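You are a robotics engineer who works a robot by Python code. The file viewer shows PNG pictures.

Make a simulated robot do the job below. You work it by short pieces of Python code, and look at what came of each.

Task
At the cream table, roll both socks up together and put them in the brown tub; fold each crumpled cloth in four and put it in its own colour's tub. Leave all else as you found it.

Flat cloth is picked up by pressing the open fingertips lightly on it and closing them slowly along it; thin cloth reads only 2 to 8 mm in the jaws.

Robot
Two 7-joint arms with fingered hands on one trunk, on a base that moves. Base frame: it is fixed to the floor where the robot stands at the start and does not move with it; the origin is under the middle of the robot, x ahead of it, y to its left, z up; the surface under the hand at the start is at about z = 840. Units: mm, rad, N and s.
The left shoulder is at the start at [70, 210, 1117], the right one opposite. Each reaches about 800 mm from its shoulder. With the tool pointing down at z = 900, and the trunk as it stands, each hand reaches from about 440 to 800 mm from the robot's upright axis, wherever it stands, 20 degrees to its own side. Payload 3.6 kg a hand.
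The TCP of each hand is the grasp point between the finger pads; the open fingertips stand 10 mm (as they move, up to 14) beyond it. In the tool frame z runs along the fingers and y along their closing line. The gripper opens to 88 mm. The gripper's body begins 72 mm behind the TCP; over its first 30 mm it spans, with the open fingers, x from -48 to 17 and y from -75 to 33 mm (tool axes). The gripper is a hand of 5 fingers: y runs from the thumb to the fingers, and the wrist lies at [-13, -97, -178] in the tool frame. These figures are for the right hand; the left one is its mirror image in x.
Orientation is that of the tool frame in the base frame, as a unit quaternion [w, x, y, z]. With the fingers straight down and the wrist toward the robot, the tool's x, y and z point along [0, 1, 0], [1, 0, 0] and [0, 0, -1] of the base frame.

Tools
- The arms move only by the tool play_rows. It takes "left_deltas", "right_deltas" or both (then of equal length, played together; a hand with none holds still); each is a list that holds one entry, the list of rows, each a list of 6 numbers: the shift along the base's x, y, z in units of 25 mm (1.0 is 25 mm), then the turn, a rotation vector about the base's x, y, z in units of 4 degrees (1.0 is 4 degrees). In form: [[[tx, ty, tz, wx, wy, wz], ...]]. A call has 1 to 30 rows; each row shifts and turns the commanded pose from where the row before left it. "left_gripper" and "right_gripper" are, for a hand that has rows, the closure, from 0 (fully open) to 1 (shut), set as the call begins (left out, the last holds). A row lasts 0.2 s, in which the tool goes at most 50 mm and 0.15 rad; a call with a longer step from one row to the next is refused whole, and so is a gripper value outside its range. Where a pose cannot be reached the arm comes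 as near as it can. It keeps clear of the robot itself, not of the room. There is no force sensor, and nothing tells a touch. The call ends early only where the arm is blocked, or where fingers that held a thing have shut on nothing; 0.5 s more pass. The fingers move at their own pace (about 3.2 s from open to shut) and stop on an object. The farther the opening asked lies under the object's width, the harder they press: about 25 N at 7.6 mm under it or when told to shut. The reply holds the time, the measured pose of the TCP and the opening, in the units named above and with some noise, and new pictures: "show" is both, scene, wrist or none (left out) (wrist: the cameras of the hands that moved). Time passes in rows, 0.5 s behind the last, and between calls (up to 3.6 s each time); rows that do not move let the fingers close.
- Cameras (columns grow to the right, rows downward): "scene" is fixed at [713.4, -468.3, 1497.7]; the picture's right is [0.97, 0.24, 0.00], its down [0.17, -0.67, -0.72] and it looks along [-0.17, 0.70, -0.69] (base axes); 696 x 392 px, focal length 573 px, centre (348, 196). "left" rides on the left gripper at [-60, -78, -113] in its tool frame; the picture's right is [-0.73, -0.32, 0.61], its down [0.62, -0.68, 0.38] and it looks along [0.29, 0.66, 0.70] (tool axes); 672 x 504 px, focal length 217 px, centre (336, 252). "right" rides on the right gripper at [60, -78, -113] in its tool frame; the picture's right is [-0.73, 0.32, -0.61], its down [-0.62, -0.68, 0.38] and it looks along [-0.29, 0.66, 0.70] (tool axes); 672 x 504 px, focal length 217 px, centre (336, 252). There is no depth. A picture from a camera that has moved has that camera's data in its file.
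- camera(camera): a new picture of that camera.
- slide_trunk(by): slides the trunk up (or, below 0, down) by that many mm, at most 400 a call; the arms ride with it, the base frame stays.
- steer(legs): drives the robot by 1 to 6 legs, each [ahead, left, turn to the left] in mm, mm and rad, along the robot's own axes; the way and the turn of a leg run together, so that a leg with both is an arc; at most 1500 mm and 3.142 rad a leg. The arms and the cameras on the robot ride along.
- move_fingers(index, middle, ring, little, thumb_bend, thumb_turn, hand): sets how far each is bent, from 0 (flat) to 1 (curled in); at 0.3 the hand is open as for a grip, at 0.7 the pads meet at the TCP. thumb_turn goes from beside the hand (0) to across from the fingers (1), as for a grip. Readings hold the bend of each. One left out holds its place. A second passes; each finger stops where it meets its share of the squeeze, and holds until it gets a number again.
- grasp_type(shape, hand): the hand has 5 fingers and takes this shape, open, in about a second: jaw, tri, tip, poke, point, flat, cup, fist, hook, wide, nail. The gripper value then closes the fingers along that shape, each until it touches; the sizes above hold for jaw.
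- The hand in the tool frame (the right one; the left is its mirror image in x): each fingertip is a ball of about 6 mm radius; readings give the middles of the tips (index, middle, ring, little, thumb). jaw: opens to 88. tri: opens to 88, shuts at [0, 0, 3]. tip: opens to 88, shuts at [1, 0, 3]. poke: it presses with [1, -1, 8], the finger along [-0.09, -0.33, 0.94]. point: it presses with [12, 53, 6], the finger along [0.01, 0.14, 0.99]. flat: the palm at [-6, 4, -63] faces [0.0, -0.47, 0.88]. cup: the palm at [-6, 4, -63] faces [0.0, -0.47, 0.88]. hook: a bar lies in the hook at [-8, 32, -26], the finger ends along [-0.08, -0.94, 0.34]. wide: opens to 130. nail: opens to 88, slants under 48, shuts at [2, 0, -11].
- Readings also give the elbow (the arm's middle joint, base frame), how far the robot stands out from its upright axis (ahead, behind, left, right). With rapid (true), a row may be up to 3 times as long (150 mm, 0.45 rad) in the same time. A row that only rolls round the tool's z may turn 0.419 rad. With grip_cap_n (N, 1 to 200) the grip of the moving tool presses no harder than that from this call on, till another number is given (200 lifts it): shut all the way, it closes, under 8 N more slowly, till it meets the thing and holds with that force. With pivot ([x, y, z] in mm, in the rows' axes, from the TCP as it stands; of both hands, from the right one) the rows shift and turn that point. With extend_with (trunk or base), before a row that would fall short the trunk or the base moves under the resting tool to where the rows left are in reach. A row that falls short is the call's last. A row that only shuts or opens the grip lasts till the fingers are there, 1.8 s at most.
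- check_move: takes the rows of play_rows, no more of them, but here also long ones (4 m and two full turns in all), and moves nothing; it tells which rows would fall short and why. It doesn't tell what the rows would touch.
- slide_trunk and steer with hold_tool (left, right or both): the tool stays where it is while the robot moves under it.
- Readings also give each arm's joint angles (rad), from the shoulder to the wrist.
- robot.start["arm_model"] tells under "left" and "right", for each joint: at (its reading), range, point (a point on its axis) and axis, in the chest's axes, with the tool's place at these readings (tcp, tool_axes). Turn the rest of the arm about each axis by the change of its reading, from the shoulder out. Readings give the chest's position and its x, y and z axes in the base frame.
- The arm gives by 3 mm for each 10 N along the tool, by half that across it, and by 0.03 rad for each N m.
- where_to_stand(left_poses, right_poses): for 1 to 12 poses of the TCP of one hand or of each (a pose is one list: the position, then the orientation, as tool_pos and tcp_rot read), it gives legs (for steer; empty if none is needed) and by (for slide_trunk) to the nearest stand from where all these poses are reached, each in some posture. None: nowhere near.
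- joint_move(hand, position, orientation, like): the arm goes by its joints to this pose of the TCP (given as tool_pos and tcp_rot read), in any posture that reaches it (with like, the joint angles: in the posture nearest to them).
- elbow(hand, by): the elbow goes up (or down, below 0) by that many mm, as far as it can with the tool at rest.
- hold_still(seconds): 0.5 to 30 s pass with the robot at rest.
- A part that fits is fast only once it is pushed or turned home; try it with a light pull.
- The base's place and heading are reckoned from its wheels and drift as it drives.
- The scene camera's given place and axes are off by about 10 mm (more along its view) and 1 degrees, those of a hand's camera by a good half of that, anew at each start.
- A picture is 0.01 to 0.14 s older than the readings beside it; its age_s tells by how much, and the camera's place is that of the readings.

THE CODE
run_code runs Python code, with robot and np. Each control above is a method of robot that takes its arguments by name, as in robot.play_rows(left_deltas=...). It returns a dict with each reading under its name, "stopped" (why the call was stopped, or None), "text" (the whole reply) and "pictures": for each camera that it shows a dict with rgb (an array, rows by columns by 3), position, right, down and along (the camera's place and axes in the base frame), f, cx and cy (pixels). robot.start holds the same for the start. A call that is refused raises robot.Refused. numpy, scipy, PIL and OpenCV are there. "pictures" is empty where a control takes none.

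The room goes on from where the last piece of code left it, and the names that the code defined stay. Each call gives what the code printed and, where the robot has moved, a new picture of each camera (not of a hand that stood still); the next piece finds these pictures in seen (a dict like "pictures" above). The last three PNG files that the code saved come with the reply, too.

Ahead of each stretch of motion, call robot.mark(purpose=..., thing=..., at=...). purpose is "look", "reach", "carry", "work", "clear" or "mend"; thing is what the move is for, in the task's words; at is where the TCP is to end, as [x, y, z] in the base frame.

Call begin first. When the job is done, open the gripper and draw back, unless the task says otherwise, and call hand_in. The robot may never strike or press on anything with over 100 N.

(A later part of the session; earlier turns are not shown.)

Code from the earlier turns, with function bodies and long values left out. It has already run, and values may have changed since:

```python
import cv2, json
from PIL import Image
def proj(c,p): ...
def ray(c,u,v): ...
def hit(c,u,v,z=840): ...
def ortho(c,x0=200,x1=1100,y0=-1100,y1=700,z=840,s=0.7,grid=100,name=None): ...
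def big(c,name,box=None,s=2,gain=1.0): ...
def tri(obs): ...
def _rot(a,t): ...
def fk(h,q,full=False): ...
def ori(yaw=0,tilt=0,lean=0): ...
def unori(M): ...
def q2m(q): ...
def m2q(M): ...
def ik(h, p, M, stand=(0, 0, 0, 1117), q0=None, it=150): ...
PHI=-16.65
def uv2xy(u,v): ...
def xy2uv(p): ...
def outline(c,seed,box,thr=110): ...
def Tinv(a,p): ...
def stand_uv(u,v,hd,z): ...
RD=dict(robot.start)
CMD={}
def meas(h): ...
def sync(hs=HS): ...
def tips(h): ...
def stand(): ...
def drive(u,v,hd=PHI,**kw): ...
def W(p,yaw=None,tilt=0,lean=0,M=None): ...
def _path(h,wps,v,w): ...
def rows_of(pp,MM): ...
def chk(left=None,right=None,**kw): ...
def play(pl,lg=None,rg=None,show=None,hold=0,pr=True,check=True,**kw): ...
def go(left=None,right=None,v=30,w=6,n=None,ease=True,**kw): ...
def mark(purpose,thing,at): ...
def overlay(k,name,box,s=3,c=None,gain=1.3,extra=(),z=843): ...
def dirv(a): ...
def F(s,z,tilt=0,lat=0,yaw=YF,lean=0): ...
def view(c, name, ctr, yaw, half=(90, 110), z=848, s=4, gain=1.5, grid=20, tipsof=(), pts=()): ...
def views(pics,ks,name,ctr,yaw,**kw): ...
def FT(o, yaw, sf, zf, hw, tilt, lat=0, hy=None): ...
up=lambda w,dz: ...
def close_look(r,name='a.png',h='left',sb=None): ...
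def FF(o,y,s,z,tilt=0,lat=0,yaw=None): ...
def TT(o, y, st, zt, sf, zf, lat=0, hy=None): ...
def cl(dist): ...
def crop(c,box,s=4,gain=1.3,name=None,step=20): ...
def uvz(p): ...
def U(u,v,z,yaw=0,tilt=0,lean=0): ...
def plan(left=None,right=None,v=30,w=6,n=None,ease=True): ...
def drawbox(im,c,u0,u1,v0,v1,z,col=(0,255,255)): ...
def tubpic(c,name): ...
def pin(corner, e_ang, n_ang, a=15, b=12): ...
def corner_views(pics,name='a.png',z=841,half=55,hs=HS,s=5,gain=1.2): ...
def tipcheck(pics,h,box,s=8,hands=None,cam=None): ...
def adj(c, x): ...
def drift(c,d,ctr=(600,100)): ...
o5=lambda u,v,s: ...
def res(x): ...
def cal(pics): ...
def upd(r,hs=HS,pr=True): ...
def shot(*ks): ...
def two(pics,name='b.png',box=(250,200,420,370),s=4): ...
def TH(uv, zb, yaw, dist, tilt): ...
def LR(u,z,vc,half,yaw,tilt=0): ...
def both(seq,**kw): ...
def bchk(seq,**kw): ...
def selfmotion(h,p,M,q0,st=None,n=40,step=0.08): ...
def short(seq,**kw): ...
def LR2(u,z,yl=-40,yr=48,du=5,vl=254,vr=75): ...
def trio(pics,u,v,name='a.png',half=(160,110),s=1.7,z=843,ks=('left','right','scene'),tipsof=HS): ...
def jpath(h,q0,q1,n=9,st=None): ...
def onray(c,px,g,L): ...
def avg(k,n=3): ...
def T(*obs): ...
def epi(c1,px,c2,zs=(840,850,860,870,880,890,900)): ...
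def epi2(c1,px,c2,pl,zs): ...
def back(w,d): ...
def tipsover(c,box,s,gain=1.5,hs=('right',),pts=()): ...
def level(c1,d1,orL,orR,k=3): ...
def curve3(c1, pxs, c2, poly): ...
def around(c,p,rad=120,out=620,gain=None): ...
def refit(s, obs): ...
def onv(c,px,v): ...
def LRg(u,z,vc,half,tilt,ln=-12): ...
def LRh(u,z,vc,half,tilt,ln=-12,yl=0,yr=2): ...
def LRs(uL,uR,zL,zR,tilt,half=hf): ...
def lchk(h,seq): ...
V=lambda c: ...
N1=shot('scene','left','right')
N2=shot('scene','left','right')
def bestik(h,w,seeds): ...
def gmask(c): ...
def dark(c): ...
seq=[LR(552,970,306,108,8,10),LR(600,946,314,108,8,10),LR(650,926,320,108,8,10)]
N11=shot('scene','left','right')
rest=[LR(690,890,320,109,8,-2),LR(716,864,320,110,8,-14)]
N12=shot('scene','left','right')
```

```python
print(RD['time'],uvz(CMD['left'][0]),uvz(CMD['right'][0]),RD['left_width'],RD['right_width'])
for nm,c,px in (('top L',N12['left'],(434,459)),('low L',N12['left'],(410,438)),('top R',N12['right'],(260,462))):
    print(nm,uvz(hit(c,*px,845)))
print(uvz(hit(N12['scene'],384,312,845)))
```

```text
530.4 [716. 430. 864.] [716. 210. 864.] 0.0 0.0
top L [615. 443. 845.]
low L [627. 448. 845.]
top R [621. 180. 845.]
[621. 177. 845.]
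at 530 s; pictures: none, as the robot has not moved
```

```python
mark('clear','green cloth',U(750,210,900)[0])
r=both([LR(734,863,320,110,8,-14),LR(752,866,320,110,8,-14)],n=5,ease=False,lg=cl(46),rg=cl(46))
lw=U(620,500,1000,-50,5,10)
rw=U(680,300,935,90,0,0)
Ls=[U(756,436,925,-10,-8),U(690,470,985,-30,0,5),lw];Rs=[U(756,210,915,14,-8),U(720,250,940,55,0),rw]
chk(left=Ls,right=Rs)
mark('reach','green cloth',rw[0])
r=go(left=Ls,right=Rs,rg=cl(68),hold=2)
N13=shot('scene','left','right')
trio(N13,680,315,half=(160,110),s=1.7,z=844)
```

```text
t=532.5 left p=[843.7 196.8 865.3] err=[ 0.   0.3 -0.7] ori=[-24.3 -13.8   0. ] w=32.8 tipz=[850.  851.7 853.9 862.9 861.7]
t=532.5 right p=[780.2 -13.6 866.4] err=[-0.4  0.7  0.4] ori=[ -8.9 -14.2   0. ] w=33.8 tipz=[850.8 851.4 854.4 863.9 864.9]
17 rows: every row is in reach
left fingertips at the last pose, as now bent (base frame): [[743.0, 279.0, 997.0], [755.0, 285.0, 1000.0], [767.0, 290.0, 1006.0], [777.0, 294.0, 1018.0], [728.0, 324.0, 995.0]]
right fingertips at the last pose, as now bent (base frame): [[740.0, 116.0, 932.0], [753.0, 112.0, 933.0], [766.0, 108.0, 936.0], [779.0, 106.0, 945.0], [731.0, 70.0, 934.0]]
t=537.0 left p=[737.2 302.4 999.5] err=[-0.1  1.  -0.5] ori=[-66.7   5.1   9.7] w=32.8 tipz=[ 990.6  995.1  999.5 1011.7  988. ]
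t=537.0 right p=[737.7  92.9 935.3] err=[0.3 0.3 0.3] ori=[73.3 -0.1 -0. ] w=55.1 tipz=[924.7 925.7 929.5 939.5 927.6]
at 537 s; pictures: scene, right, left, a.png
```

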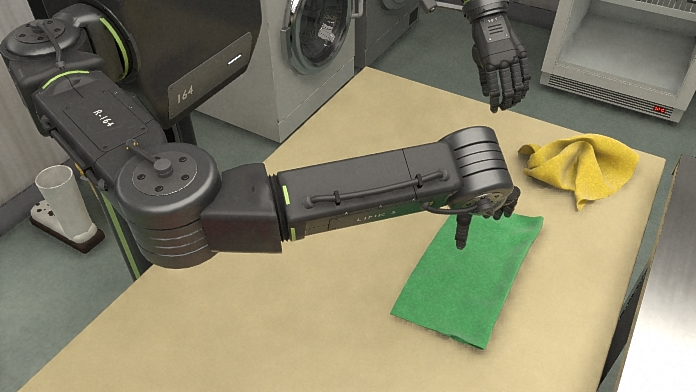

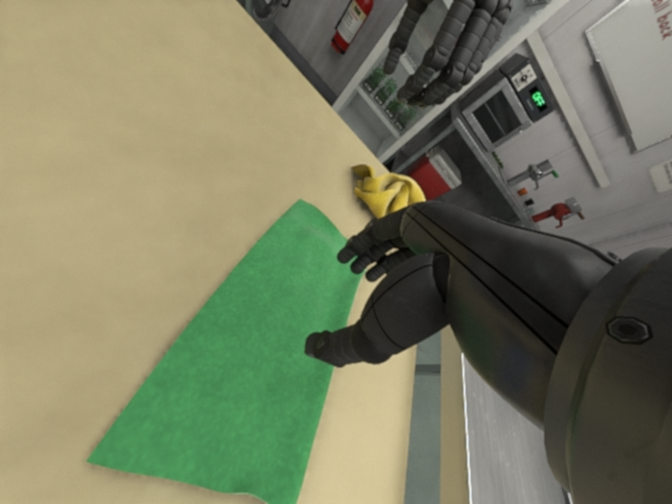

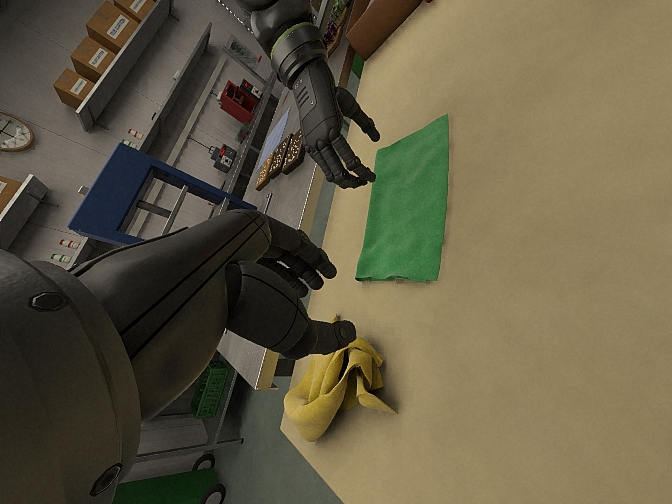

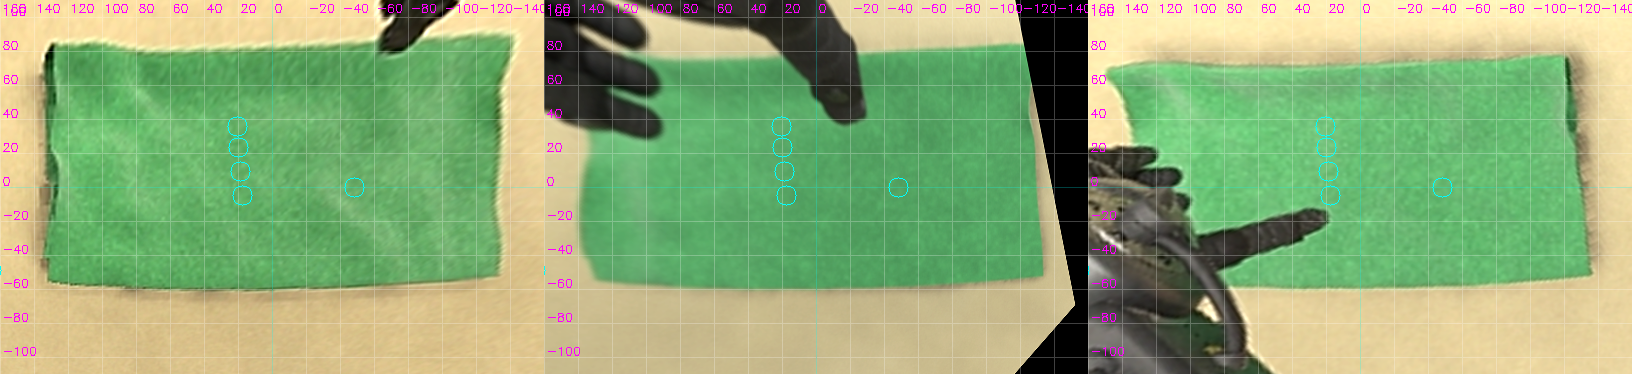

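```python
g=U(685,315.5,848.3,90,0,0)
mark('reach','green cloth',g[0])
r=go(right=[up(g,22),g],v=18,hold=1)
r=go(right=[g],n=1,hold=9,rg=1,grip_cap_n=25)
print(RD['right_fingertips'])
N14=shot('scene','left','right')
Image.fromarray(np.hstack([around(N14[k],g[0],150,560,gain=gn) for k,gn in (('scene',1.2),('left',2.0),('right',1.4))])).save('a.png')
```

```text
t=539.1 right p=[746.8 106.3 851.3] err=[0.1 0.3 3. ] ori=[73.2  0.2 -0.1] w=55.1 tipz=[840.9 842.  845.8 855.8 843.3]
t=543.8 right p=[746.8 106.7 851.6] err=[0.1 0.7 3.3] ori=[73.2  0.  -0.1] w=0.0 tipz=[840.9 842.4 844.7 855.7 842.3]
[[6.0, 3.3, 4.7], [-10.3, 4.1, 3.2], [-22.9, -0.9, 0.9], [-36.7, -0.6, -10.0], [-0.9, -6.8, 3.3]]
at 544 s; pictures: scene, right, a.png
```

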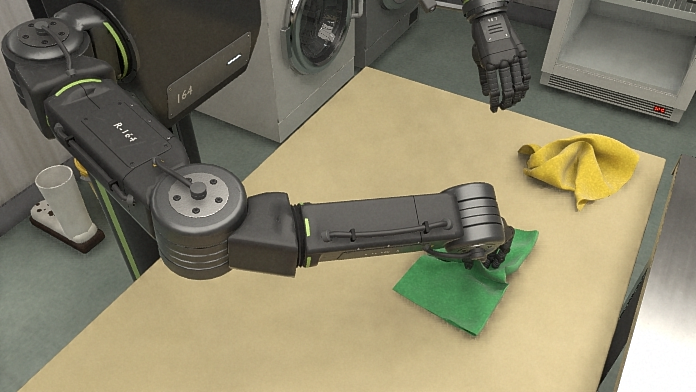

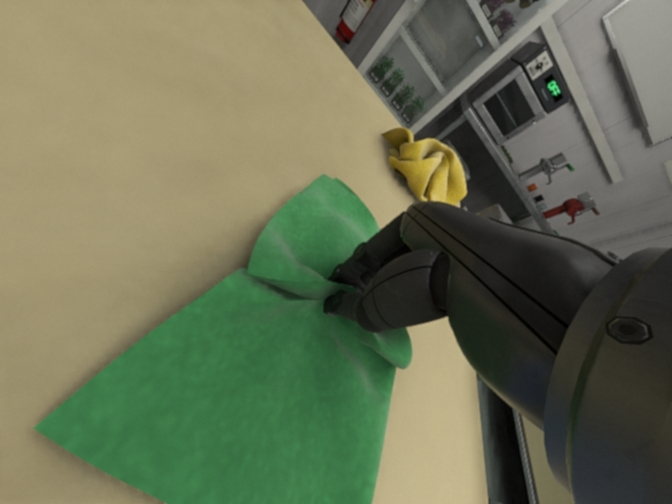

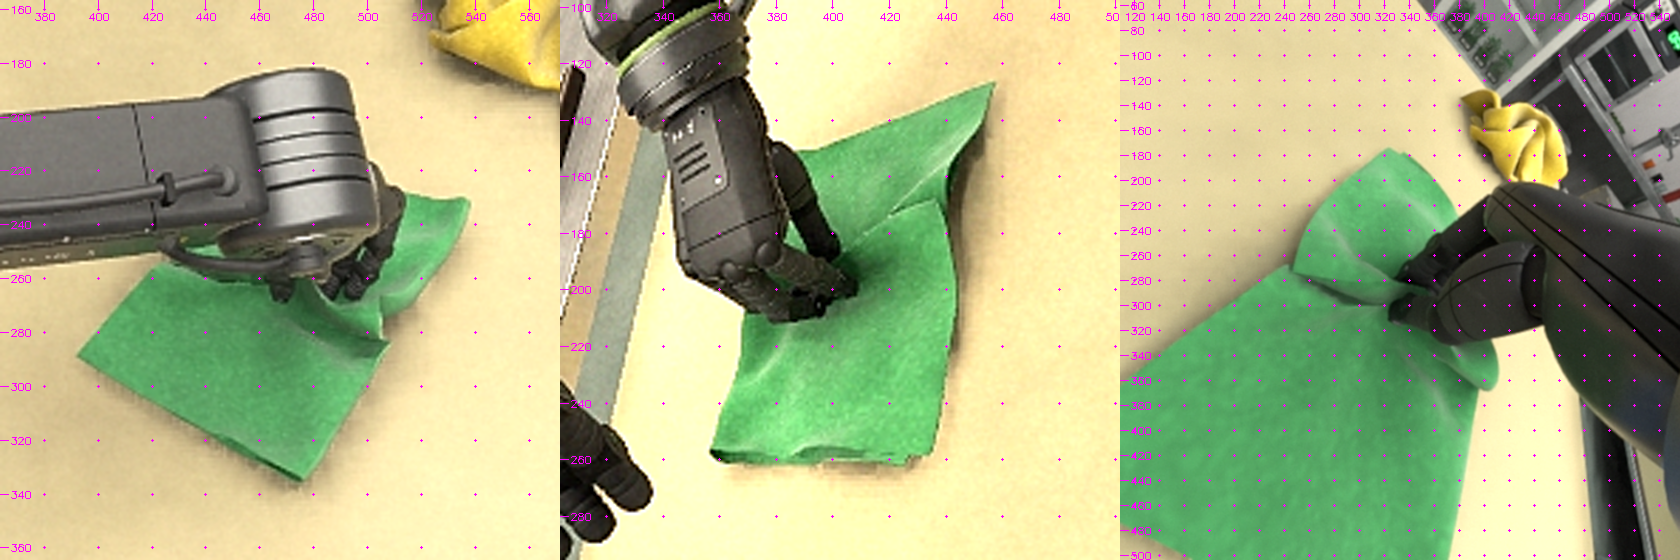

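```python
w=U(670,305,990,90,0,0)
mark('work','green cloth',w[0])
r=go(right=[up(g,60),w],v=16,hold=2)
N15=shot('scene','left','right')
Image.fromarray(np.hstack([around(N15[k],w[0]-[0,0,60],120,560,gain=gn) for k,gn in (('scene',1.2),('left',2.0),('right',1.4))])).save('a.png')
print(RD['right_fingertips'],np.round(RD['right_joint angles'],2))
```

```text
t=547.0 right p=[729.2 100.6 990.4] err=[-0.1  0.4  0.4] ori=[73.3 -0.1 -0. ] w=0.0 tipz=[979.7 980.  983.5 994.4 981.1]
[[6.0, 3.3, 4.7], [-10.2, 3.6, 4.4], [-22.9, -0.9, 0.9], [-36.7, -0.6, -10.0], [-0.9, -6.8, 3.3]] [ 1.64  0.43 -1.51  1.26  2.04 -1.2  -0.79]
at 547 s; pictures: scene, right, a.png
```

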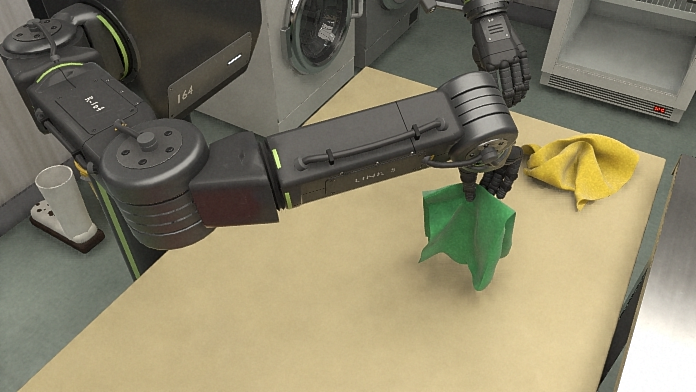

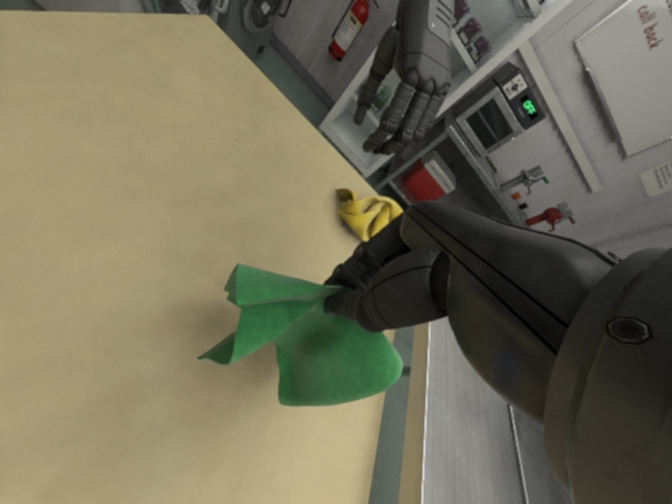

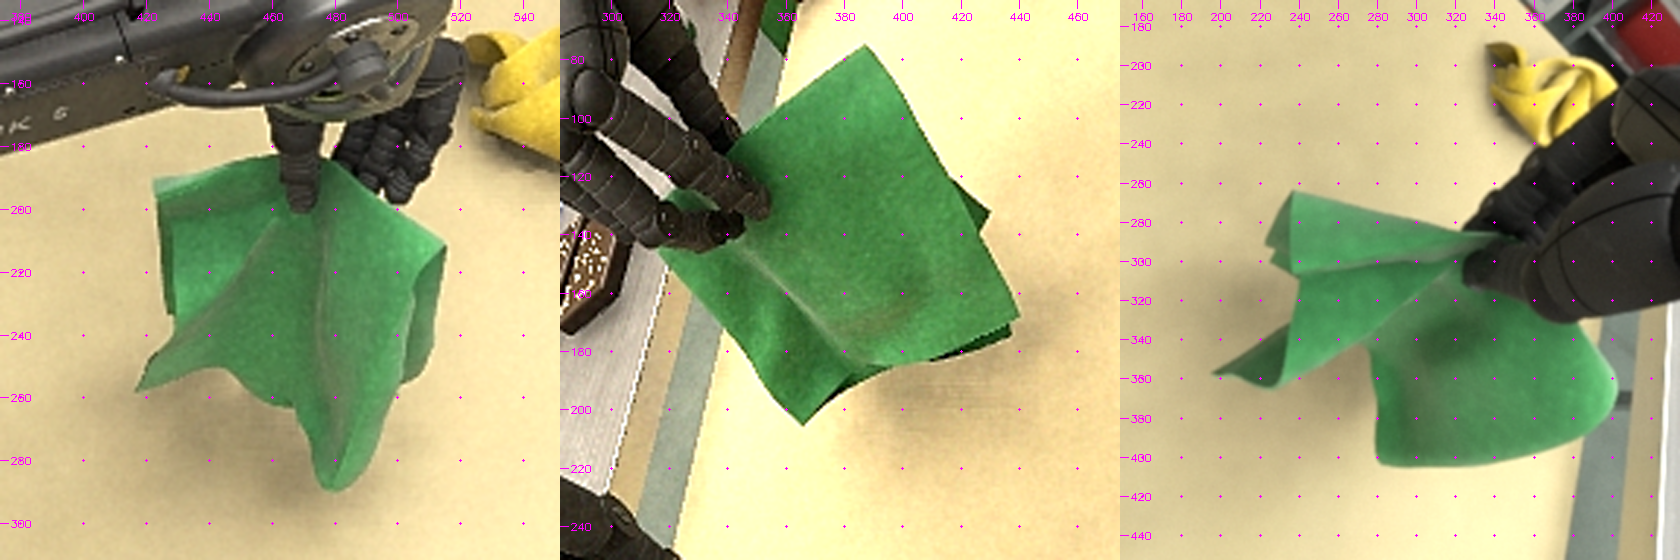

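```python
s,l,rr=[avg(k,3) for k in ('scene','left','right')];N15=dict(scene=s,left=l,right=rr)
Image.fromarray(np.hstack([crop(s,(405,170,525,300),s=6,gain=1.4,step=10),crop(l,(310,70,450,210),s=780/140,gain=2.2,step=10)[:780]])).save('a.png')
names=[k for k in globals() if (k[0] in 'PQ' and k[1:].isdigit() or k in ('P','Q')) and isinstance(globals()[k],dict) and 'right' in globals()[k]]
th=[]
for k in names:
    im=cv2.resize(globals()[k]['right']['rgb'][180:450,150:480],(198,162));cv2.putText(im,k,(3,15),0,.6,(255,0,255),2);th.append(im)
while len(th)%8: th.append(np.zeros_like(th[0]))
Image.fromarray(np.vstack([np.hstack(th[i:i+8]) for i in range(0,len(th),8)])).save('b.png')
```

```text
at 548 s; pictures: a.png, b.png
```

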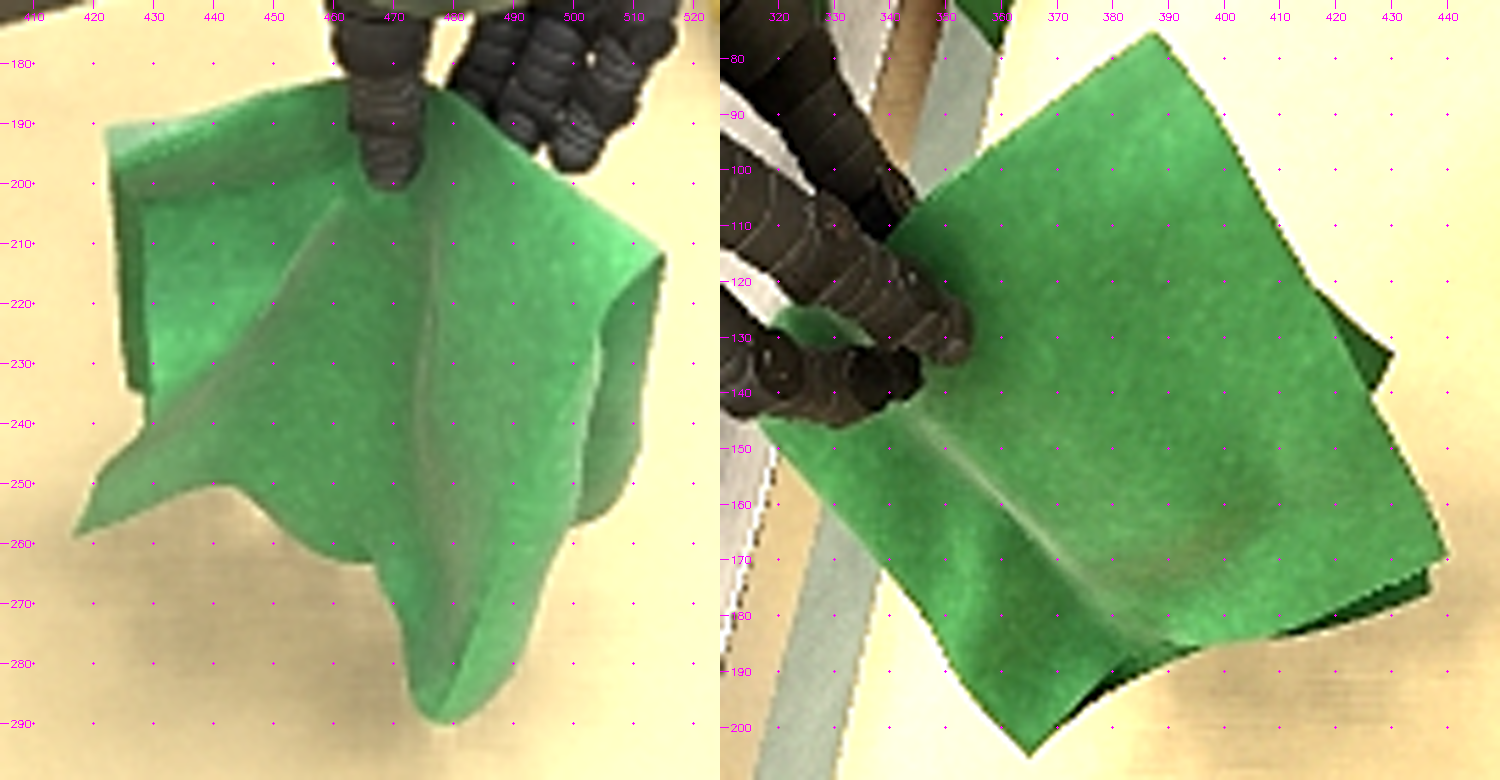

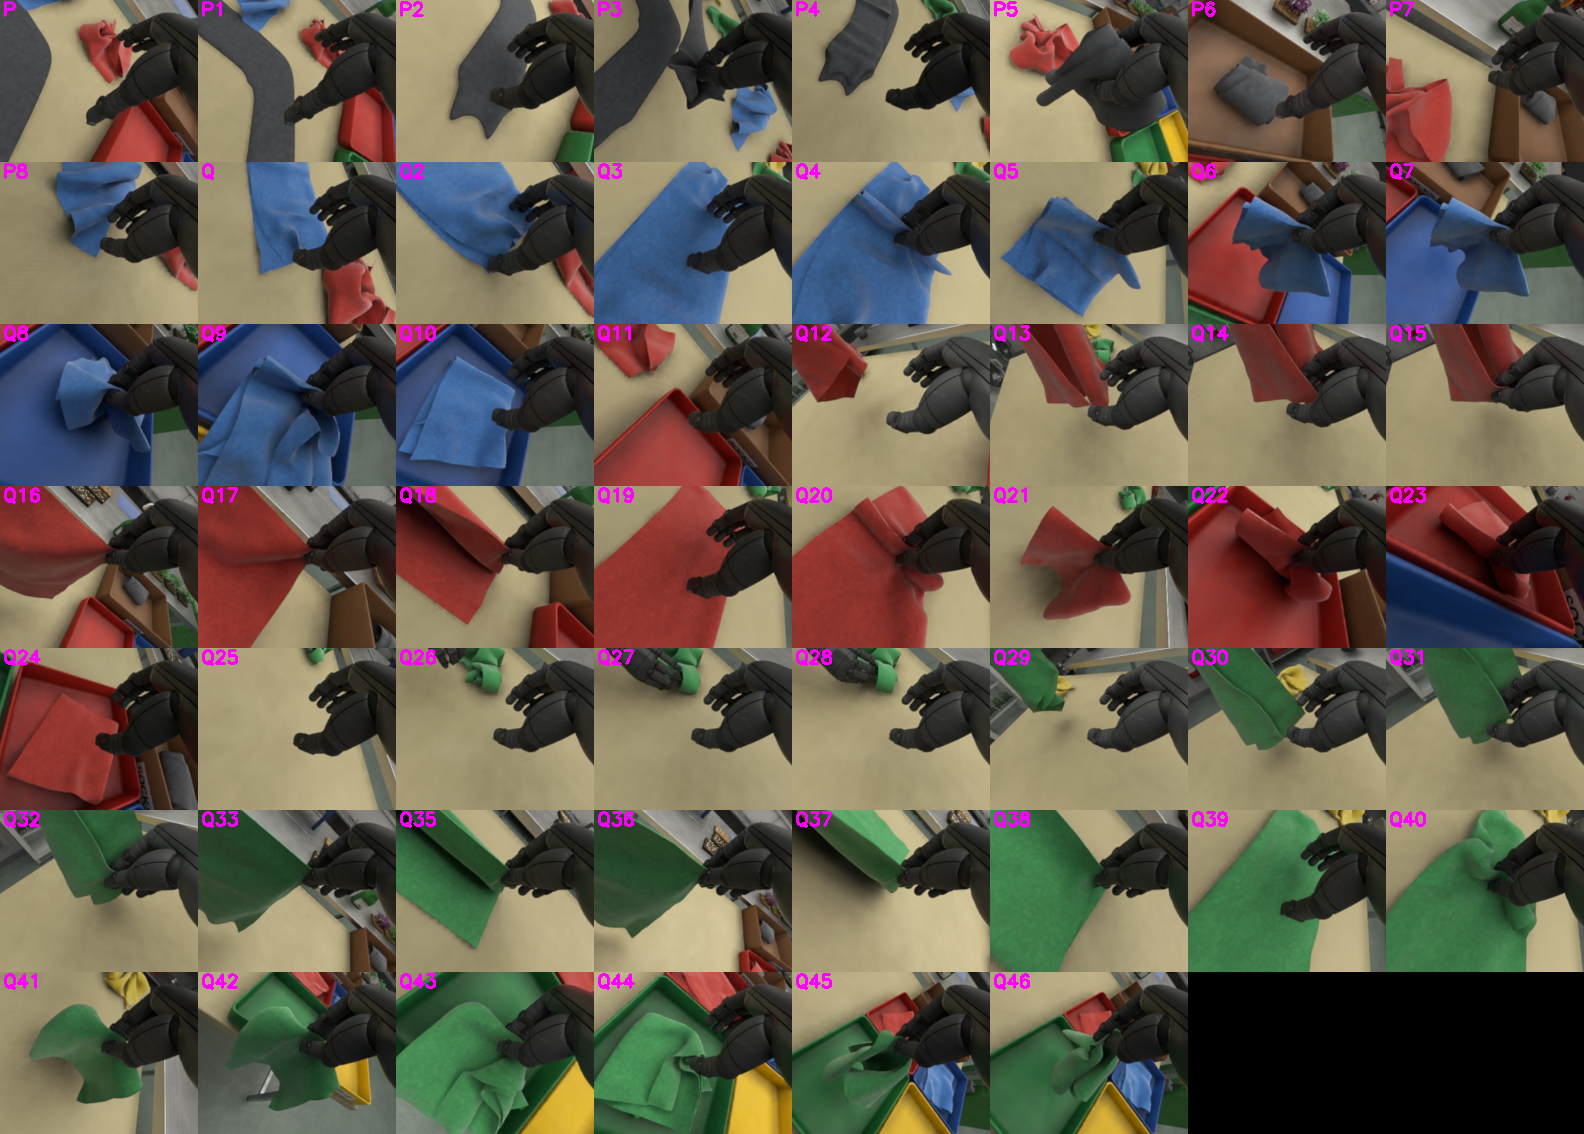

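```python
c0=uvz(CMD['right'][0]);print(c0)
for nm,o in [('closed tip',[(s,478,290),(rr,282,403)]),('closed ridge end',[(s,515,212),(rr,403,365)]),('closed mid',[(s,501,250),(rr,350,402)]),('open corner',[(s,417,259),(rr,198,358),(l,430,133)]),('open ridge end',[(s,422,191),(rr,237,264),(l,388,75)]),('hem mid',[(s,466,263),(rr,276,343)]),('finger open',[(s,426,234),(rr,224,289),(l,440,169)]),('finger closed',[(s,502,256),(l,365,205)]),('hem',[(s,444,251),(rr,232,362)])]:
    p,e=tri(o);print(nm,uvz(p)-c0,np.abs(np.ravel(e)).max())
```

```text
[670. 305. 990.]
closed tip [  51.  -55. -110.] 0.4
closed ridge end [ 63. -17.   9.] 0.5
closed mid [ 63. -43. -34.] 0.2
open corner [ -38.  -54. -107.] 3.7
open ridge end [-56. -26.  -1.] 8.3
hem mid [  19.  -14. -116.] 1.3
finger open [ -53.    5. -117.] 1.2
finger closed [  61.   24. -113.] 3.6
hem [-12. -47. -79.] 8.5
at 548 s; pictures: none, as the robot has not moved
```

```python
path=[U(520,60,1000,90,0),U(394,-110,990,90,0),U(394,-190,950,90,5),U(394,-245,915,90,15),U(394,-300,890,90,20),U(394,-338,866,90,10)]
lchk('right',path)
q=RD['right_joint angles']
for w in path:
    q,e,m,j,el=ik('right',*w,stand=stand(),q0=q);print(q.round(2),round(e,1),round(m,2),j,uvz(el))
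Image.fromarray(np.hstack([view(c,None,uv2xy(396,-296),PHI,half=(130,130),z=884,s=2.6,gain=1.6) for c in (N1['right'],N2['left'])])).save('a.png')
```

```text
['right hand would fall short: row 2, 3, 4, 5, 6 (row 2: joint 3, 6 at its end (1 is at the shoulder); short by 136.0 mm and 0.0 rad; no clear posture reaches the last pose from here; it does with the base 0.0 mm ahead and -200.0 to the left; it does with the to']
[ 1.9   1.32 -1.76  1.92  2.23 -1.3  -1.01] 0.0 0.11 6 [ 275. -178. 1147.]
[ 0.5   2.1  -0.77  1.9   2.63 -1.35 -1.81] 0.0 0.06 6 [ 126. -163. 1249.]
[ 0.12  2.08 -0.78  1.52  2.83 -1.38 -2.24] 35.7 0.03 5 [ 179. -167. 1249.]
[-0.29  1.85 -0.47  0.97  2.83 -1.38 -2.42] 227.2 0.03 5 [ 220. -187. 1179.]
[-1.12  1.8   0.46  0.22  2.83 -1.38 -2.52] 507.2 0.03 5 [ 260. -184. 1130.]
[-1.12  1.83  0.48  0.19  2.83 -1.38 -2.61] 475.3 0.03 5 [ 269. -181. 1134.]
at 548 s; pictures: scene, a.png
```

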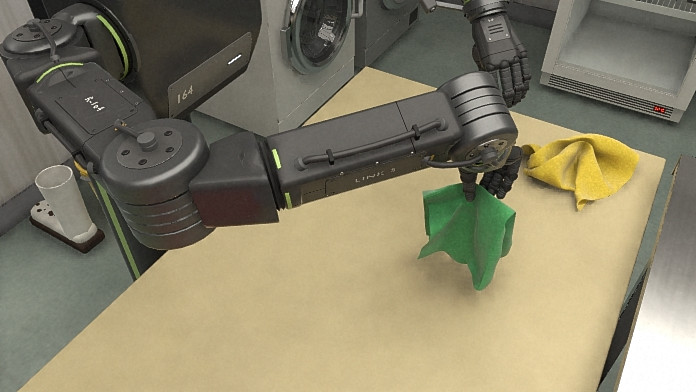

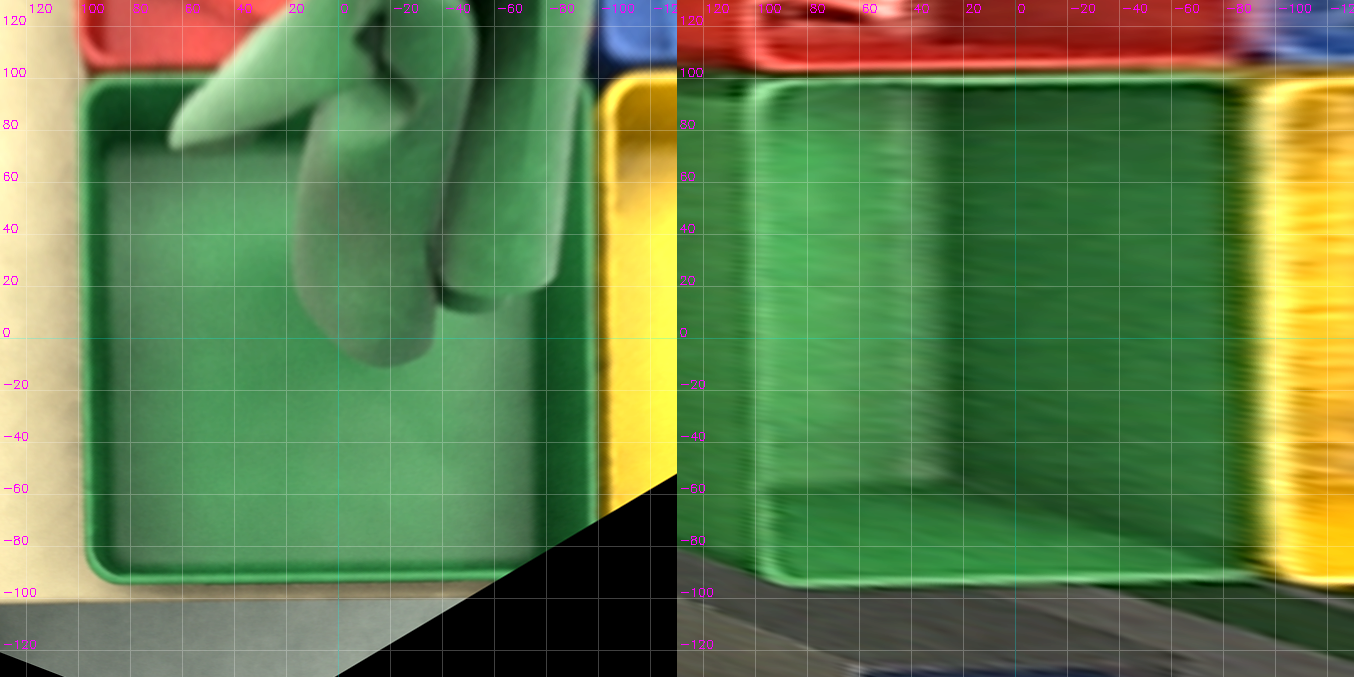

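```python
def P90(vr,y=90): return [U(394,vr+94,990,y,0),U(394,vr+14,950,y,5),U(394,vr-41,915,y,12),U(394,vr-96,890,y,15),U(394,vr-134,866,y,8)]
def P0(vc,y=0): return [U(580,vc,1000,y,0),U(506,vc,950,y,5),U(451,vc,915,y,12),U(396,vc,890,y,15),U(358,vc,866,y,8)]
def pathm(path,st,q0):
    q=q0;worst=9,0
    for w in path:
        q,e,m,j,el=ik('right',*w,stand=st,q0=q,it=70)
        if e>2: m=-e/300
        if m<worst[0]: worst=round(m,2),j
    return worst
q0=[1.7,1.1,-1.6,1.8,2.0,-1.1,-.8]
for us in (-60,20,104):
    for vs in (-50,30,110,190):
        st=(*uv2xy(us,vs),PHI,1117)
        print((us,vs),'G90',pathm(P90(-204),st,q0),'G0',pathm(P0(-292),st,q0),'Y90',pathm(P90(-404),st,q0),'Y0',pathm(P0(-494),st,q0))
```

```text
(-60, -50) G90 (np.float64(0.24), 6) G0 (np.float64(-0.01), 4) Y90 (np.float64(-0.35), 6) Y0 (np.float64(0.38), 6)
(-60, 30) G90 (np.float64(0.1), 6) G0 (np.float64(0.12), 4) Y90 (np.float64(-1.16), 6) Y0 (np.float64(0.35), 6)
(-60, 110) G90 (np.float64(-0.16), 6) G0 (np.float64(0.29), 4) Y90 (np.float64(-1.15), 6) Y0 (np.float64(-6.33), 1)
(-60, 190) G90 (np.float64(-0.8), 6) G0 (np.float64(0.37), 6) Y90 (np.float64(-0.93), 6) Y0 (np.float64(-5.58), 5)
(20, -50) G90 (np.float64(0.3), 4) G0 (np.float64(-0.74), 4) Y90 (np.float64(-0.29), 6) Y0 (np.float64(0.22), 4)
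(20, 30) G90 (np.float64(0.17), 6) G0 (np.float64(-0.36), 4) Y90 (np.float64(-0.73), 6) Y0 (np.float64(0.34), 6)
(20, 110) G90 (np.float64(-0.1), 6) G0 (np.float64(0.1), 4) Y90 (np.float64(-1.23), 5) Y0 (np.float64(0.3), 6)
(20, 190) G90 (np.float64(-0.5), 6) G0 (np.float64(0.34), 6) Y90 (np.float64(-1.19), 5) Y0 (np.float64(-0.11), 6)
(104, -50) G90 (np.float64(-0.1), 4) G0 (np.float64(-1.85), 2) Y90 (np.float64(-0.03), 6) Y0 (np.float64(0.11), 4)
(104, 30) G90 (np.float64(-0.08), 4) G0 (np.float64(-0.94), 4) Y90 (np.float64(-0.41), 5) Y0 (np.float64(0.25), 2)
(104, 110) G90 (np.float64(0.07), 4) G0 (np.float64(-0.17), 4) Y90 (np.float64(-1.43), 5) Y0 (np.float64(0.27), 6)
(104, 190) G90 (np.float64(-0.18), 6) G0 (np.float64(0.24), 4) Y90 (np.float64(-1.48), 1) Y0 (np.float64(0.2), 6)
at 548 s; pictures: none, as the robot has not moved
```

```python
crop(s,(505,120,650,225),s=8,gain=1.15,step=10,name='a.png')
l13=N13['left'];crop(l,(275,305,415,450),s=7,gain=1.9,step=10,name='b.png')
Image.fromarray(np.hstack([crop(N14['right'],(370,115,480,215),s=6,gain=1.3,step=10),crop(N12['left'],(130,310,290,504),s=600/194,gain=1.9,step=20)[:600]])).save('c.png')
```

```text
at 548 s; pictures: a.png, b.png, c.png
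```

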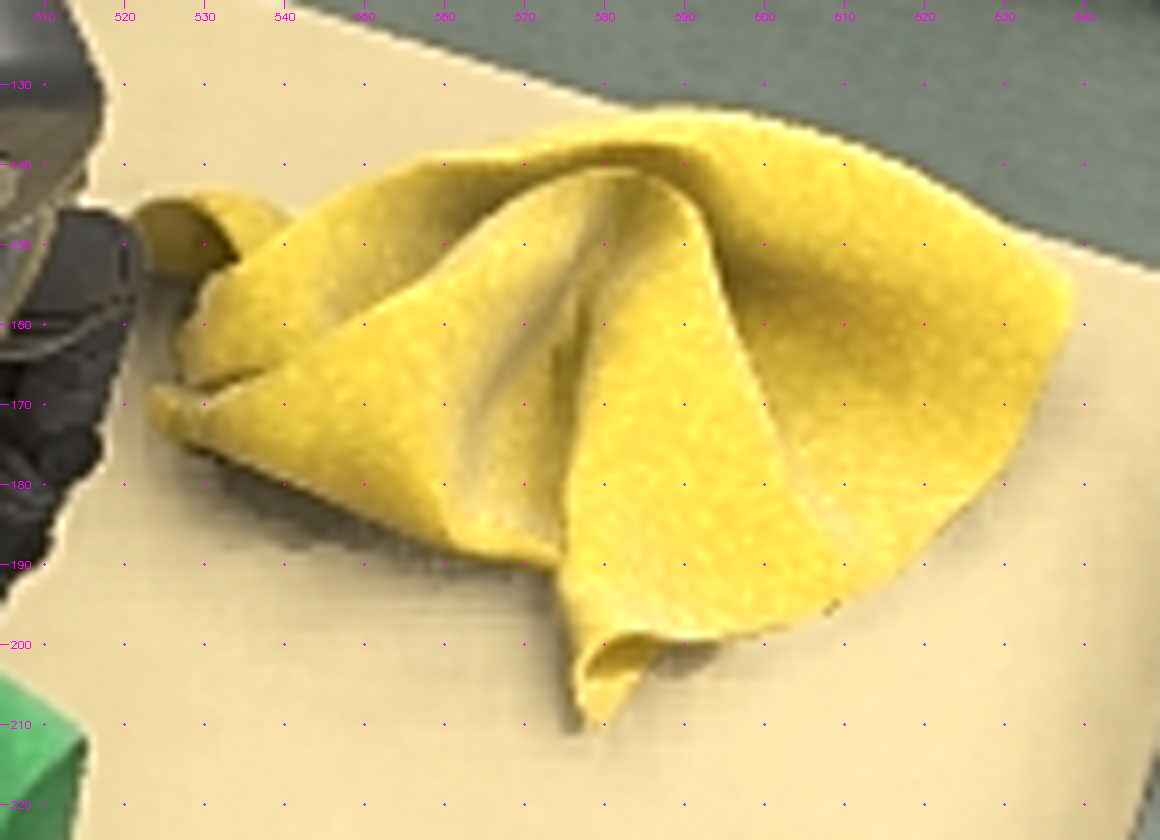

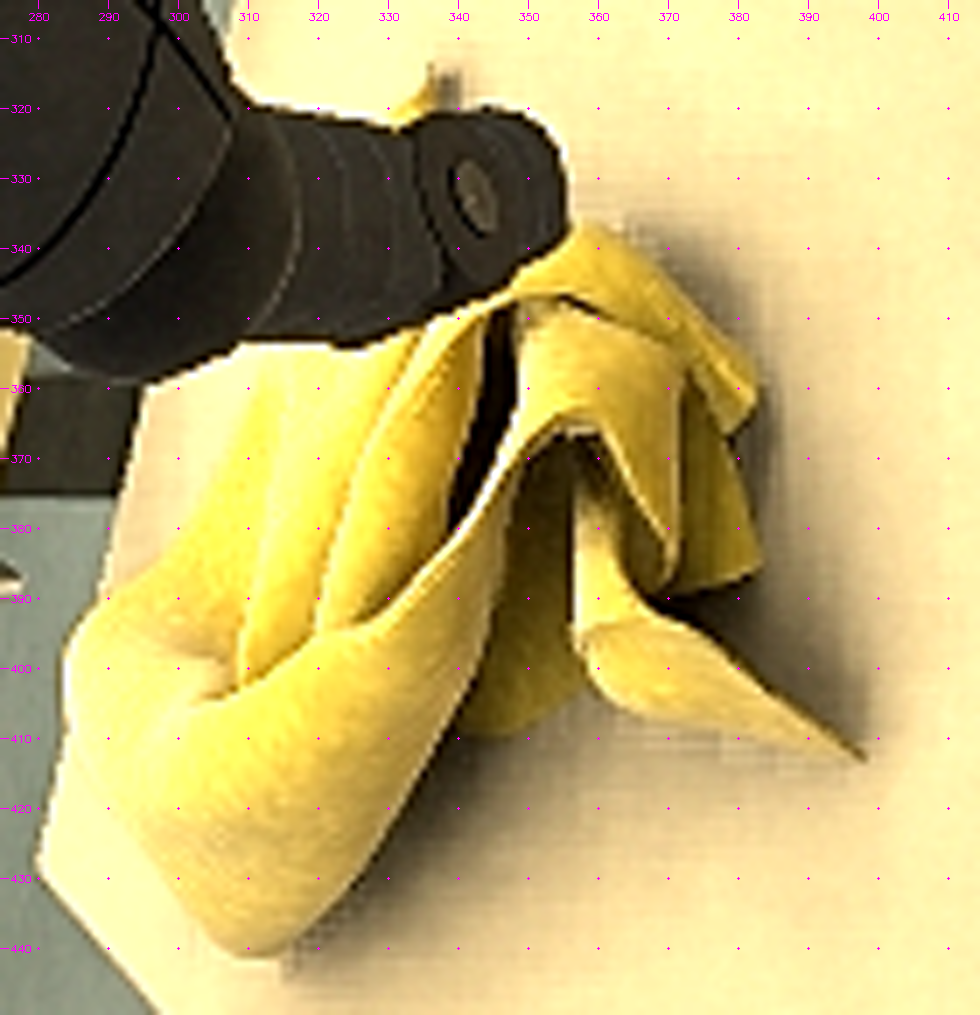

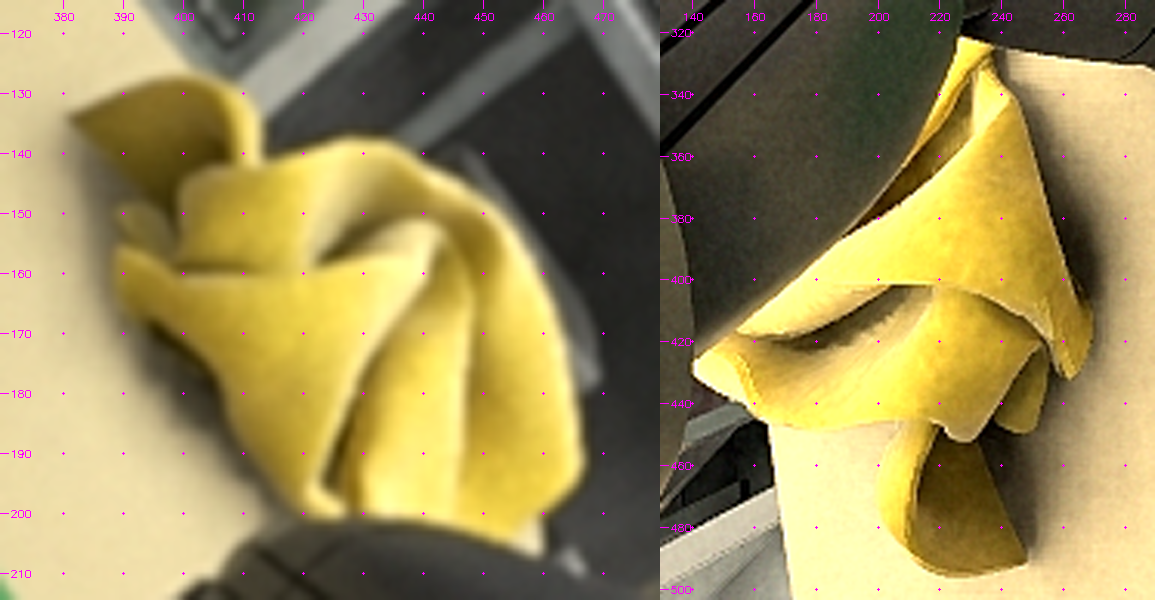

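```python
l12,r14=N12['left'],N14['right'];sS=N13['scene']
tipY=T((l13,398,413),(r14,381,134),(l12,248,491),(sS,517,151))
print('arched edge')
for p in curve3(l12,[(240,493),(228,494),(218,488),(213,478),(213,466),(216,456),(219,449)],r14,[(381,134),(390,129),(398,127),(404,128),(408,133),(409,142)]): print(uvz(p),proj(l13,p)[0].round(),proj(sS,p)[0].round())
print('table edge')
for px in [(248,491),(243,478),(238,466),(232,452)]: p=hit(l12,*px,843);print(uvz(p),proj(l13,p)[0].round(),proj(r14,p)[0].round())
Image.fromarray(np.hstack([crop(l12,(190,430,270,504),s=8,gain=2.2,step=10),crop(r14,(372,112,446,186),s=8,gain=1.5,step=10)])).save('a.png')
Image.fromarray(np.hstack([crop(l13,(340,360,410,425),s=9,gain=1.7,step=10),crop(sS,(505,125,570,190),s=9,gain=1.2,step=10)])).save('b.png')
print(uvz(np.array(l13['position'])),uvz(np.array(l12['position'])),uvz(np.array(r14['position'])))
```

```text
[658. 599. 843.] [[-0.8, 0.3], [-0.5, -0.0], [-2.2, -0.3], [-1.0, 0.7]]
arched edge
[660. 583. 858.] [390. 397.] [515. 150.]
[664. 586. 864.] [383. 399.] [519. 147.]
[671. 589. 869.] [375. 399.] [524. 146.]
[678. 589. 870.] [369. 397.] [528. 146.]
[685. 588. 869.] [366. 393.] [532. 149.]
[689. 586. 867.] [364. 389.] [533. 151.]
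[692. 584. 864.] [364. 387.] [534. 153.]
table edge
[657. 597. 843.] [398. 411.] [380. 134.]
[667. 598. 843.] [391. 409.] [384. 138.]
[676. 600. 843.] [384. 407.] [388. 143.]
[688. 603. 843.] [376. 405.] [393. 148.]
[ 500.  513. 1093.] [660. 372. 993.] [624. 240. 962.]
at 548 s; pictures: a.png, b.png
```

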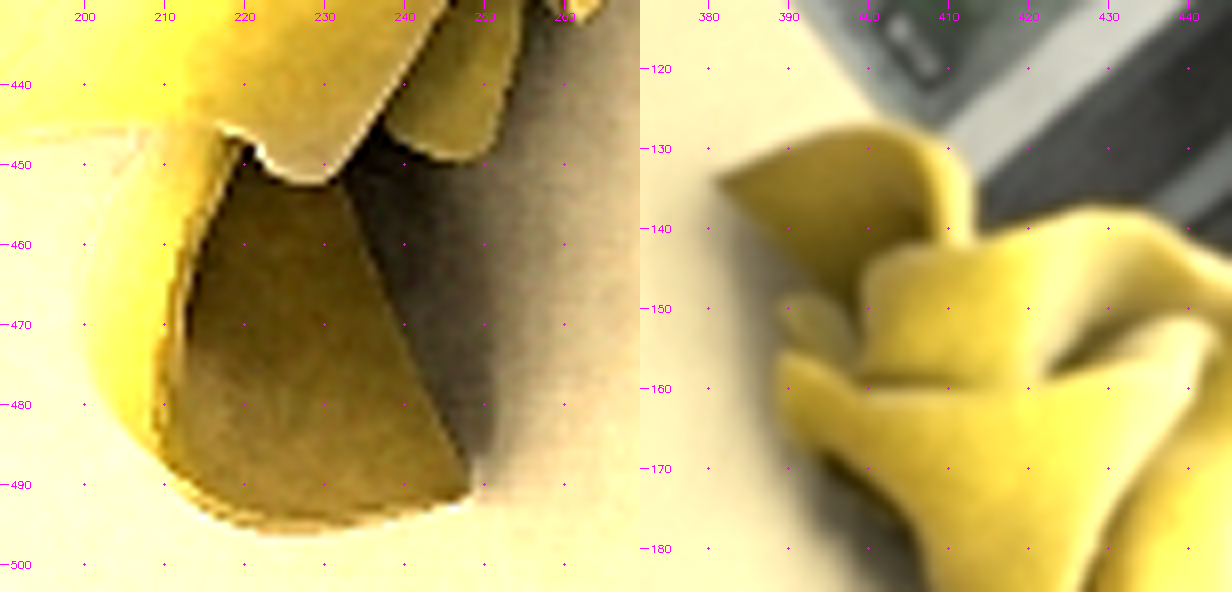

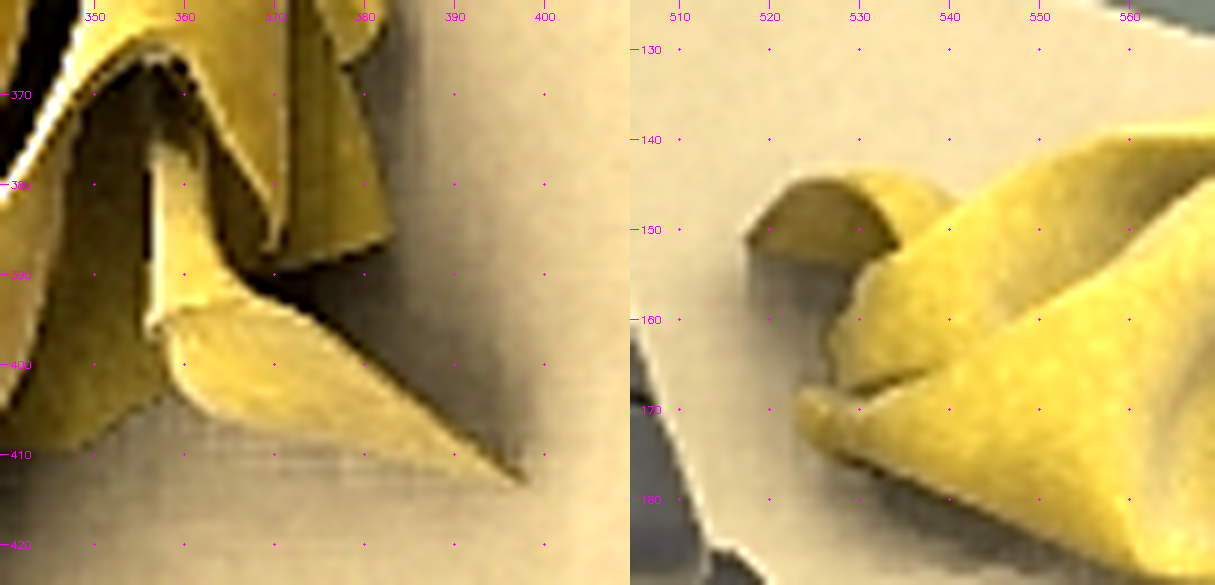

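```python
for p in curve3(l13,[(392,408),(385,402),(378,397),(372,394),(366,393)],l12,[(248,491),(240,493),(228,495),(218,491),(212,482),(212,470),(216,456)]): print(uvz(p))
g=U(676,594,858,-82,-4,38);pre=back(g,60)
rw=U(589,-136,1005,0,0)
Ls=[U(620,570,950,-75,0,30),pre];Rs=[U(640,90,1005,45,0),rw]
chk(left=Ls,right=Rs,v=30)
lchk('left',Ls+[g,up(g,80),U(640,500,1100,-55,15,15),U(640,420,1225,-35,28,-10)])
```

```text
[660. 594. 851.]
[663. 589. 861.]
[667. 585. 869.]
[673. 584. 873.]
[683. 587. 871.]
17 rows: every row is in reach
left fingertips at the last pose, as now bent (base frame): [[776.0, 356.0, 897.0], [786.0, 354.0, 906.0], [795.0, 352.0, 917.0], [799.0, 348.0, 933.0], [786.0, 402.0, 904.0]]
right fingertips at the last pose, as now bent (base frame): [[530.0, -295.0, 1001.0], [526.0, -309.0, 1001.0], [518.0, -320.0, 1004.0], [515.0, -333.0, 1015.0], [518.0, -298.0, 1003.0]]
['every row is in reach']
at 548 s; pictures: scene
```

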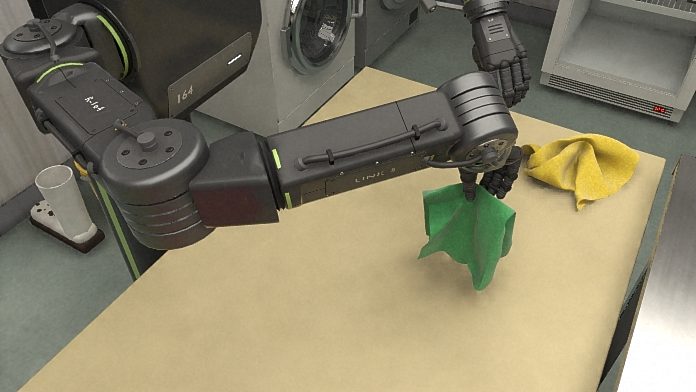

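```python
mark('reach','yellow cloth',g[0])
r=go(left=Ls,right=Rs,v=30,lg=cl(48),hold=2)
N16=shot('scene','left','right')
Image.fromarray(np.hstack([around(N16['scene'],g[0],90,600,gain=1.15),around(N16['left'],g[0],60,600,gain=1.8)])).save('a.png')
l16=N16['left'];print(proj(l16,tipY)[0],np.round(RD['right_joint angles'],2))
```

```text
t=553.2 left p=[780.4 377.7 905. ] err=[-0.4  0.  -0.2] ori=[-98.6  -3.8  37.8] w=34.0 tipz=[890.8 901.4 911.3 926.6 897.9]
t=553.2 right p=[ 526.  -298.1 1005.7] err=[0.7 1.  0.7] ori=[-16.8  -0.3   0.2] w=0.0 tipz=[ 995.7  995.2 1000.4 1009.6  997. ]
[399.11485985 306.85763807] [ 1.79  1.56 -1.58  1.82  1.45 -1.16  0.3 ]
at 553 s; pictures: scene, right, left, a.png
```

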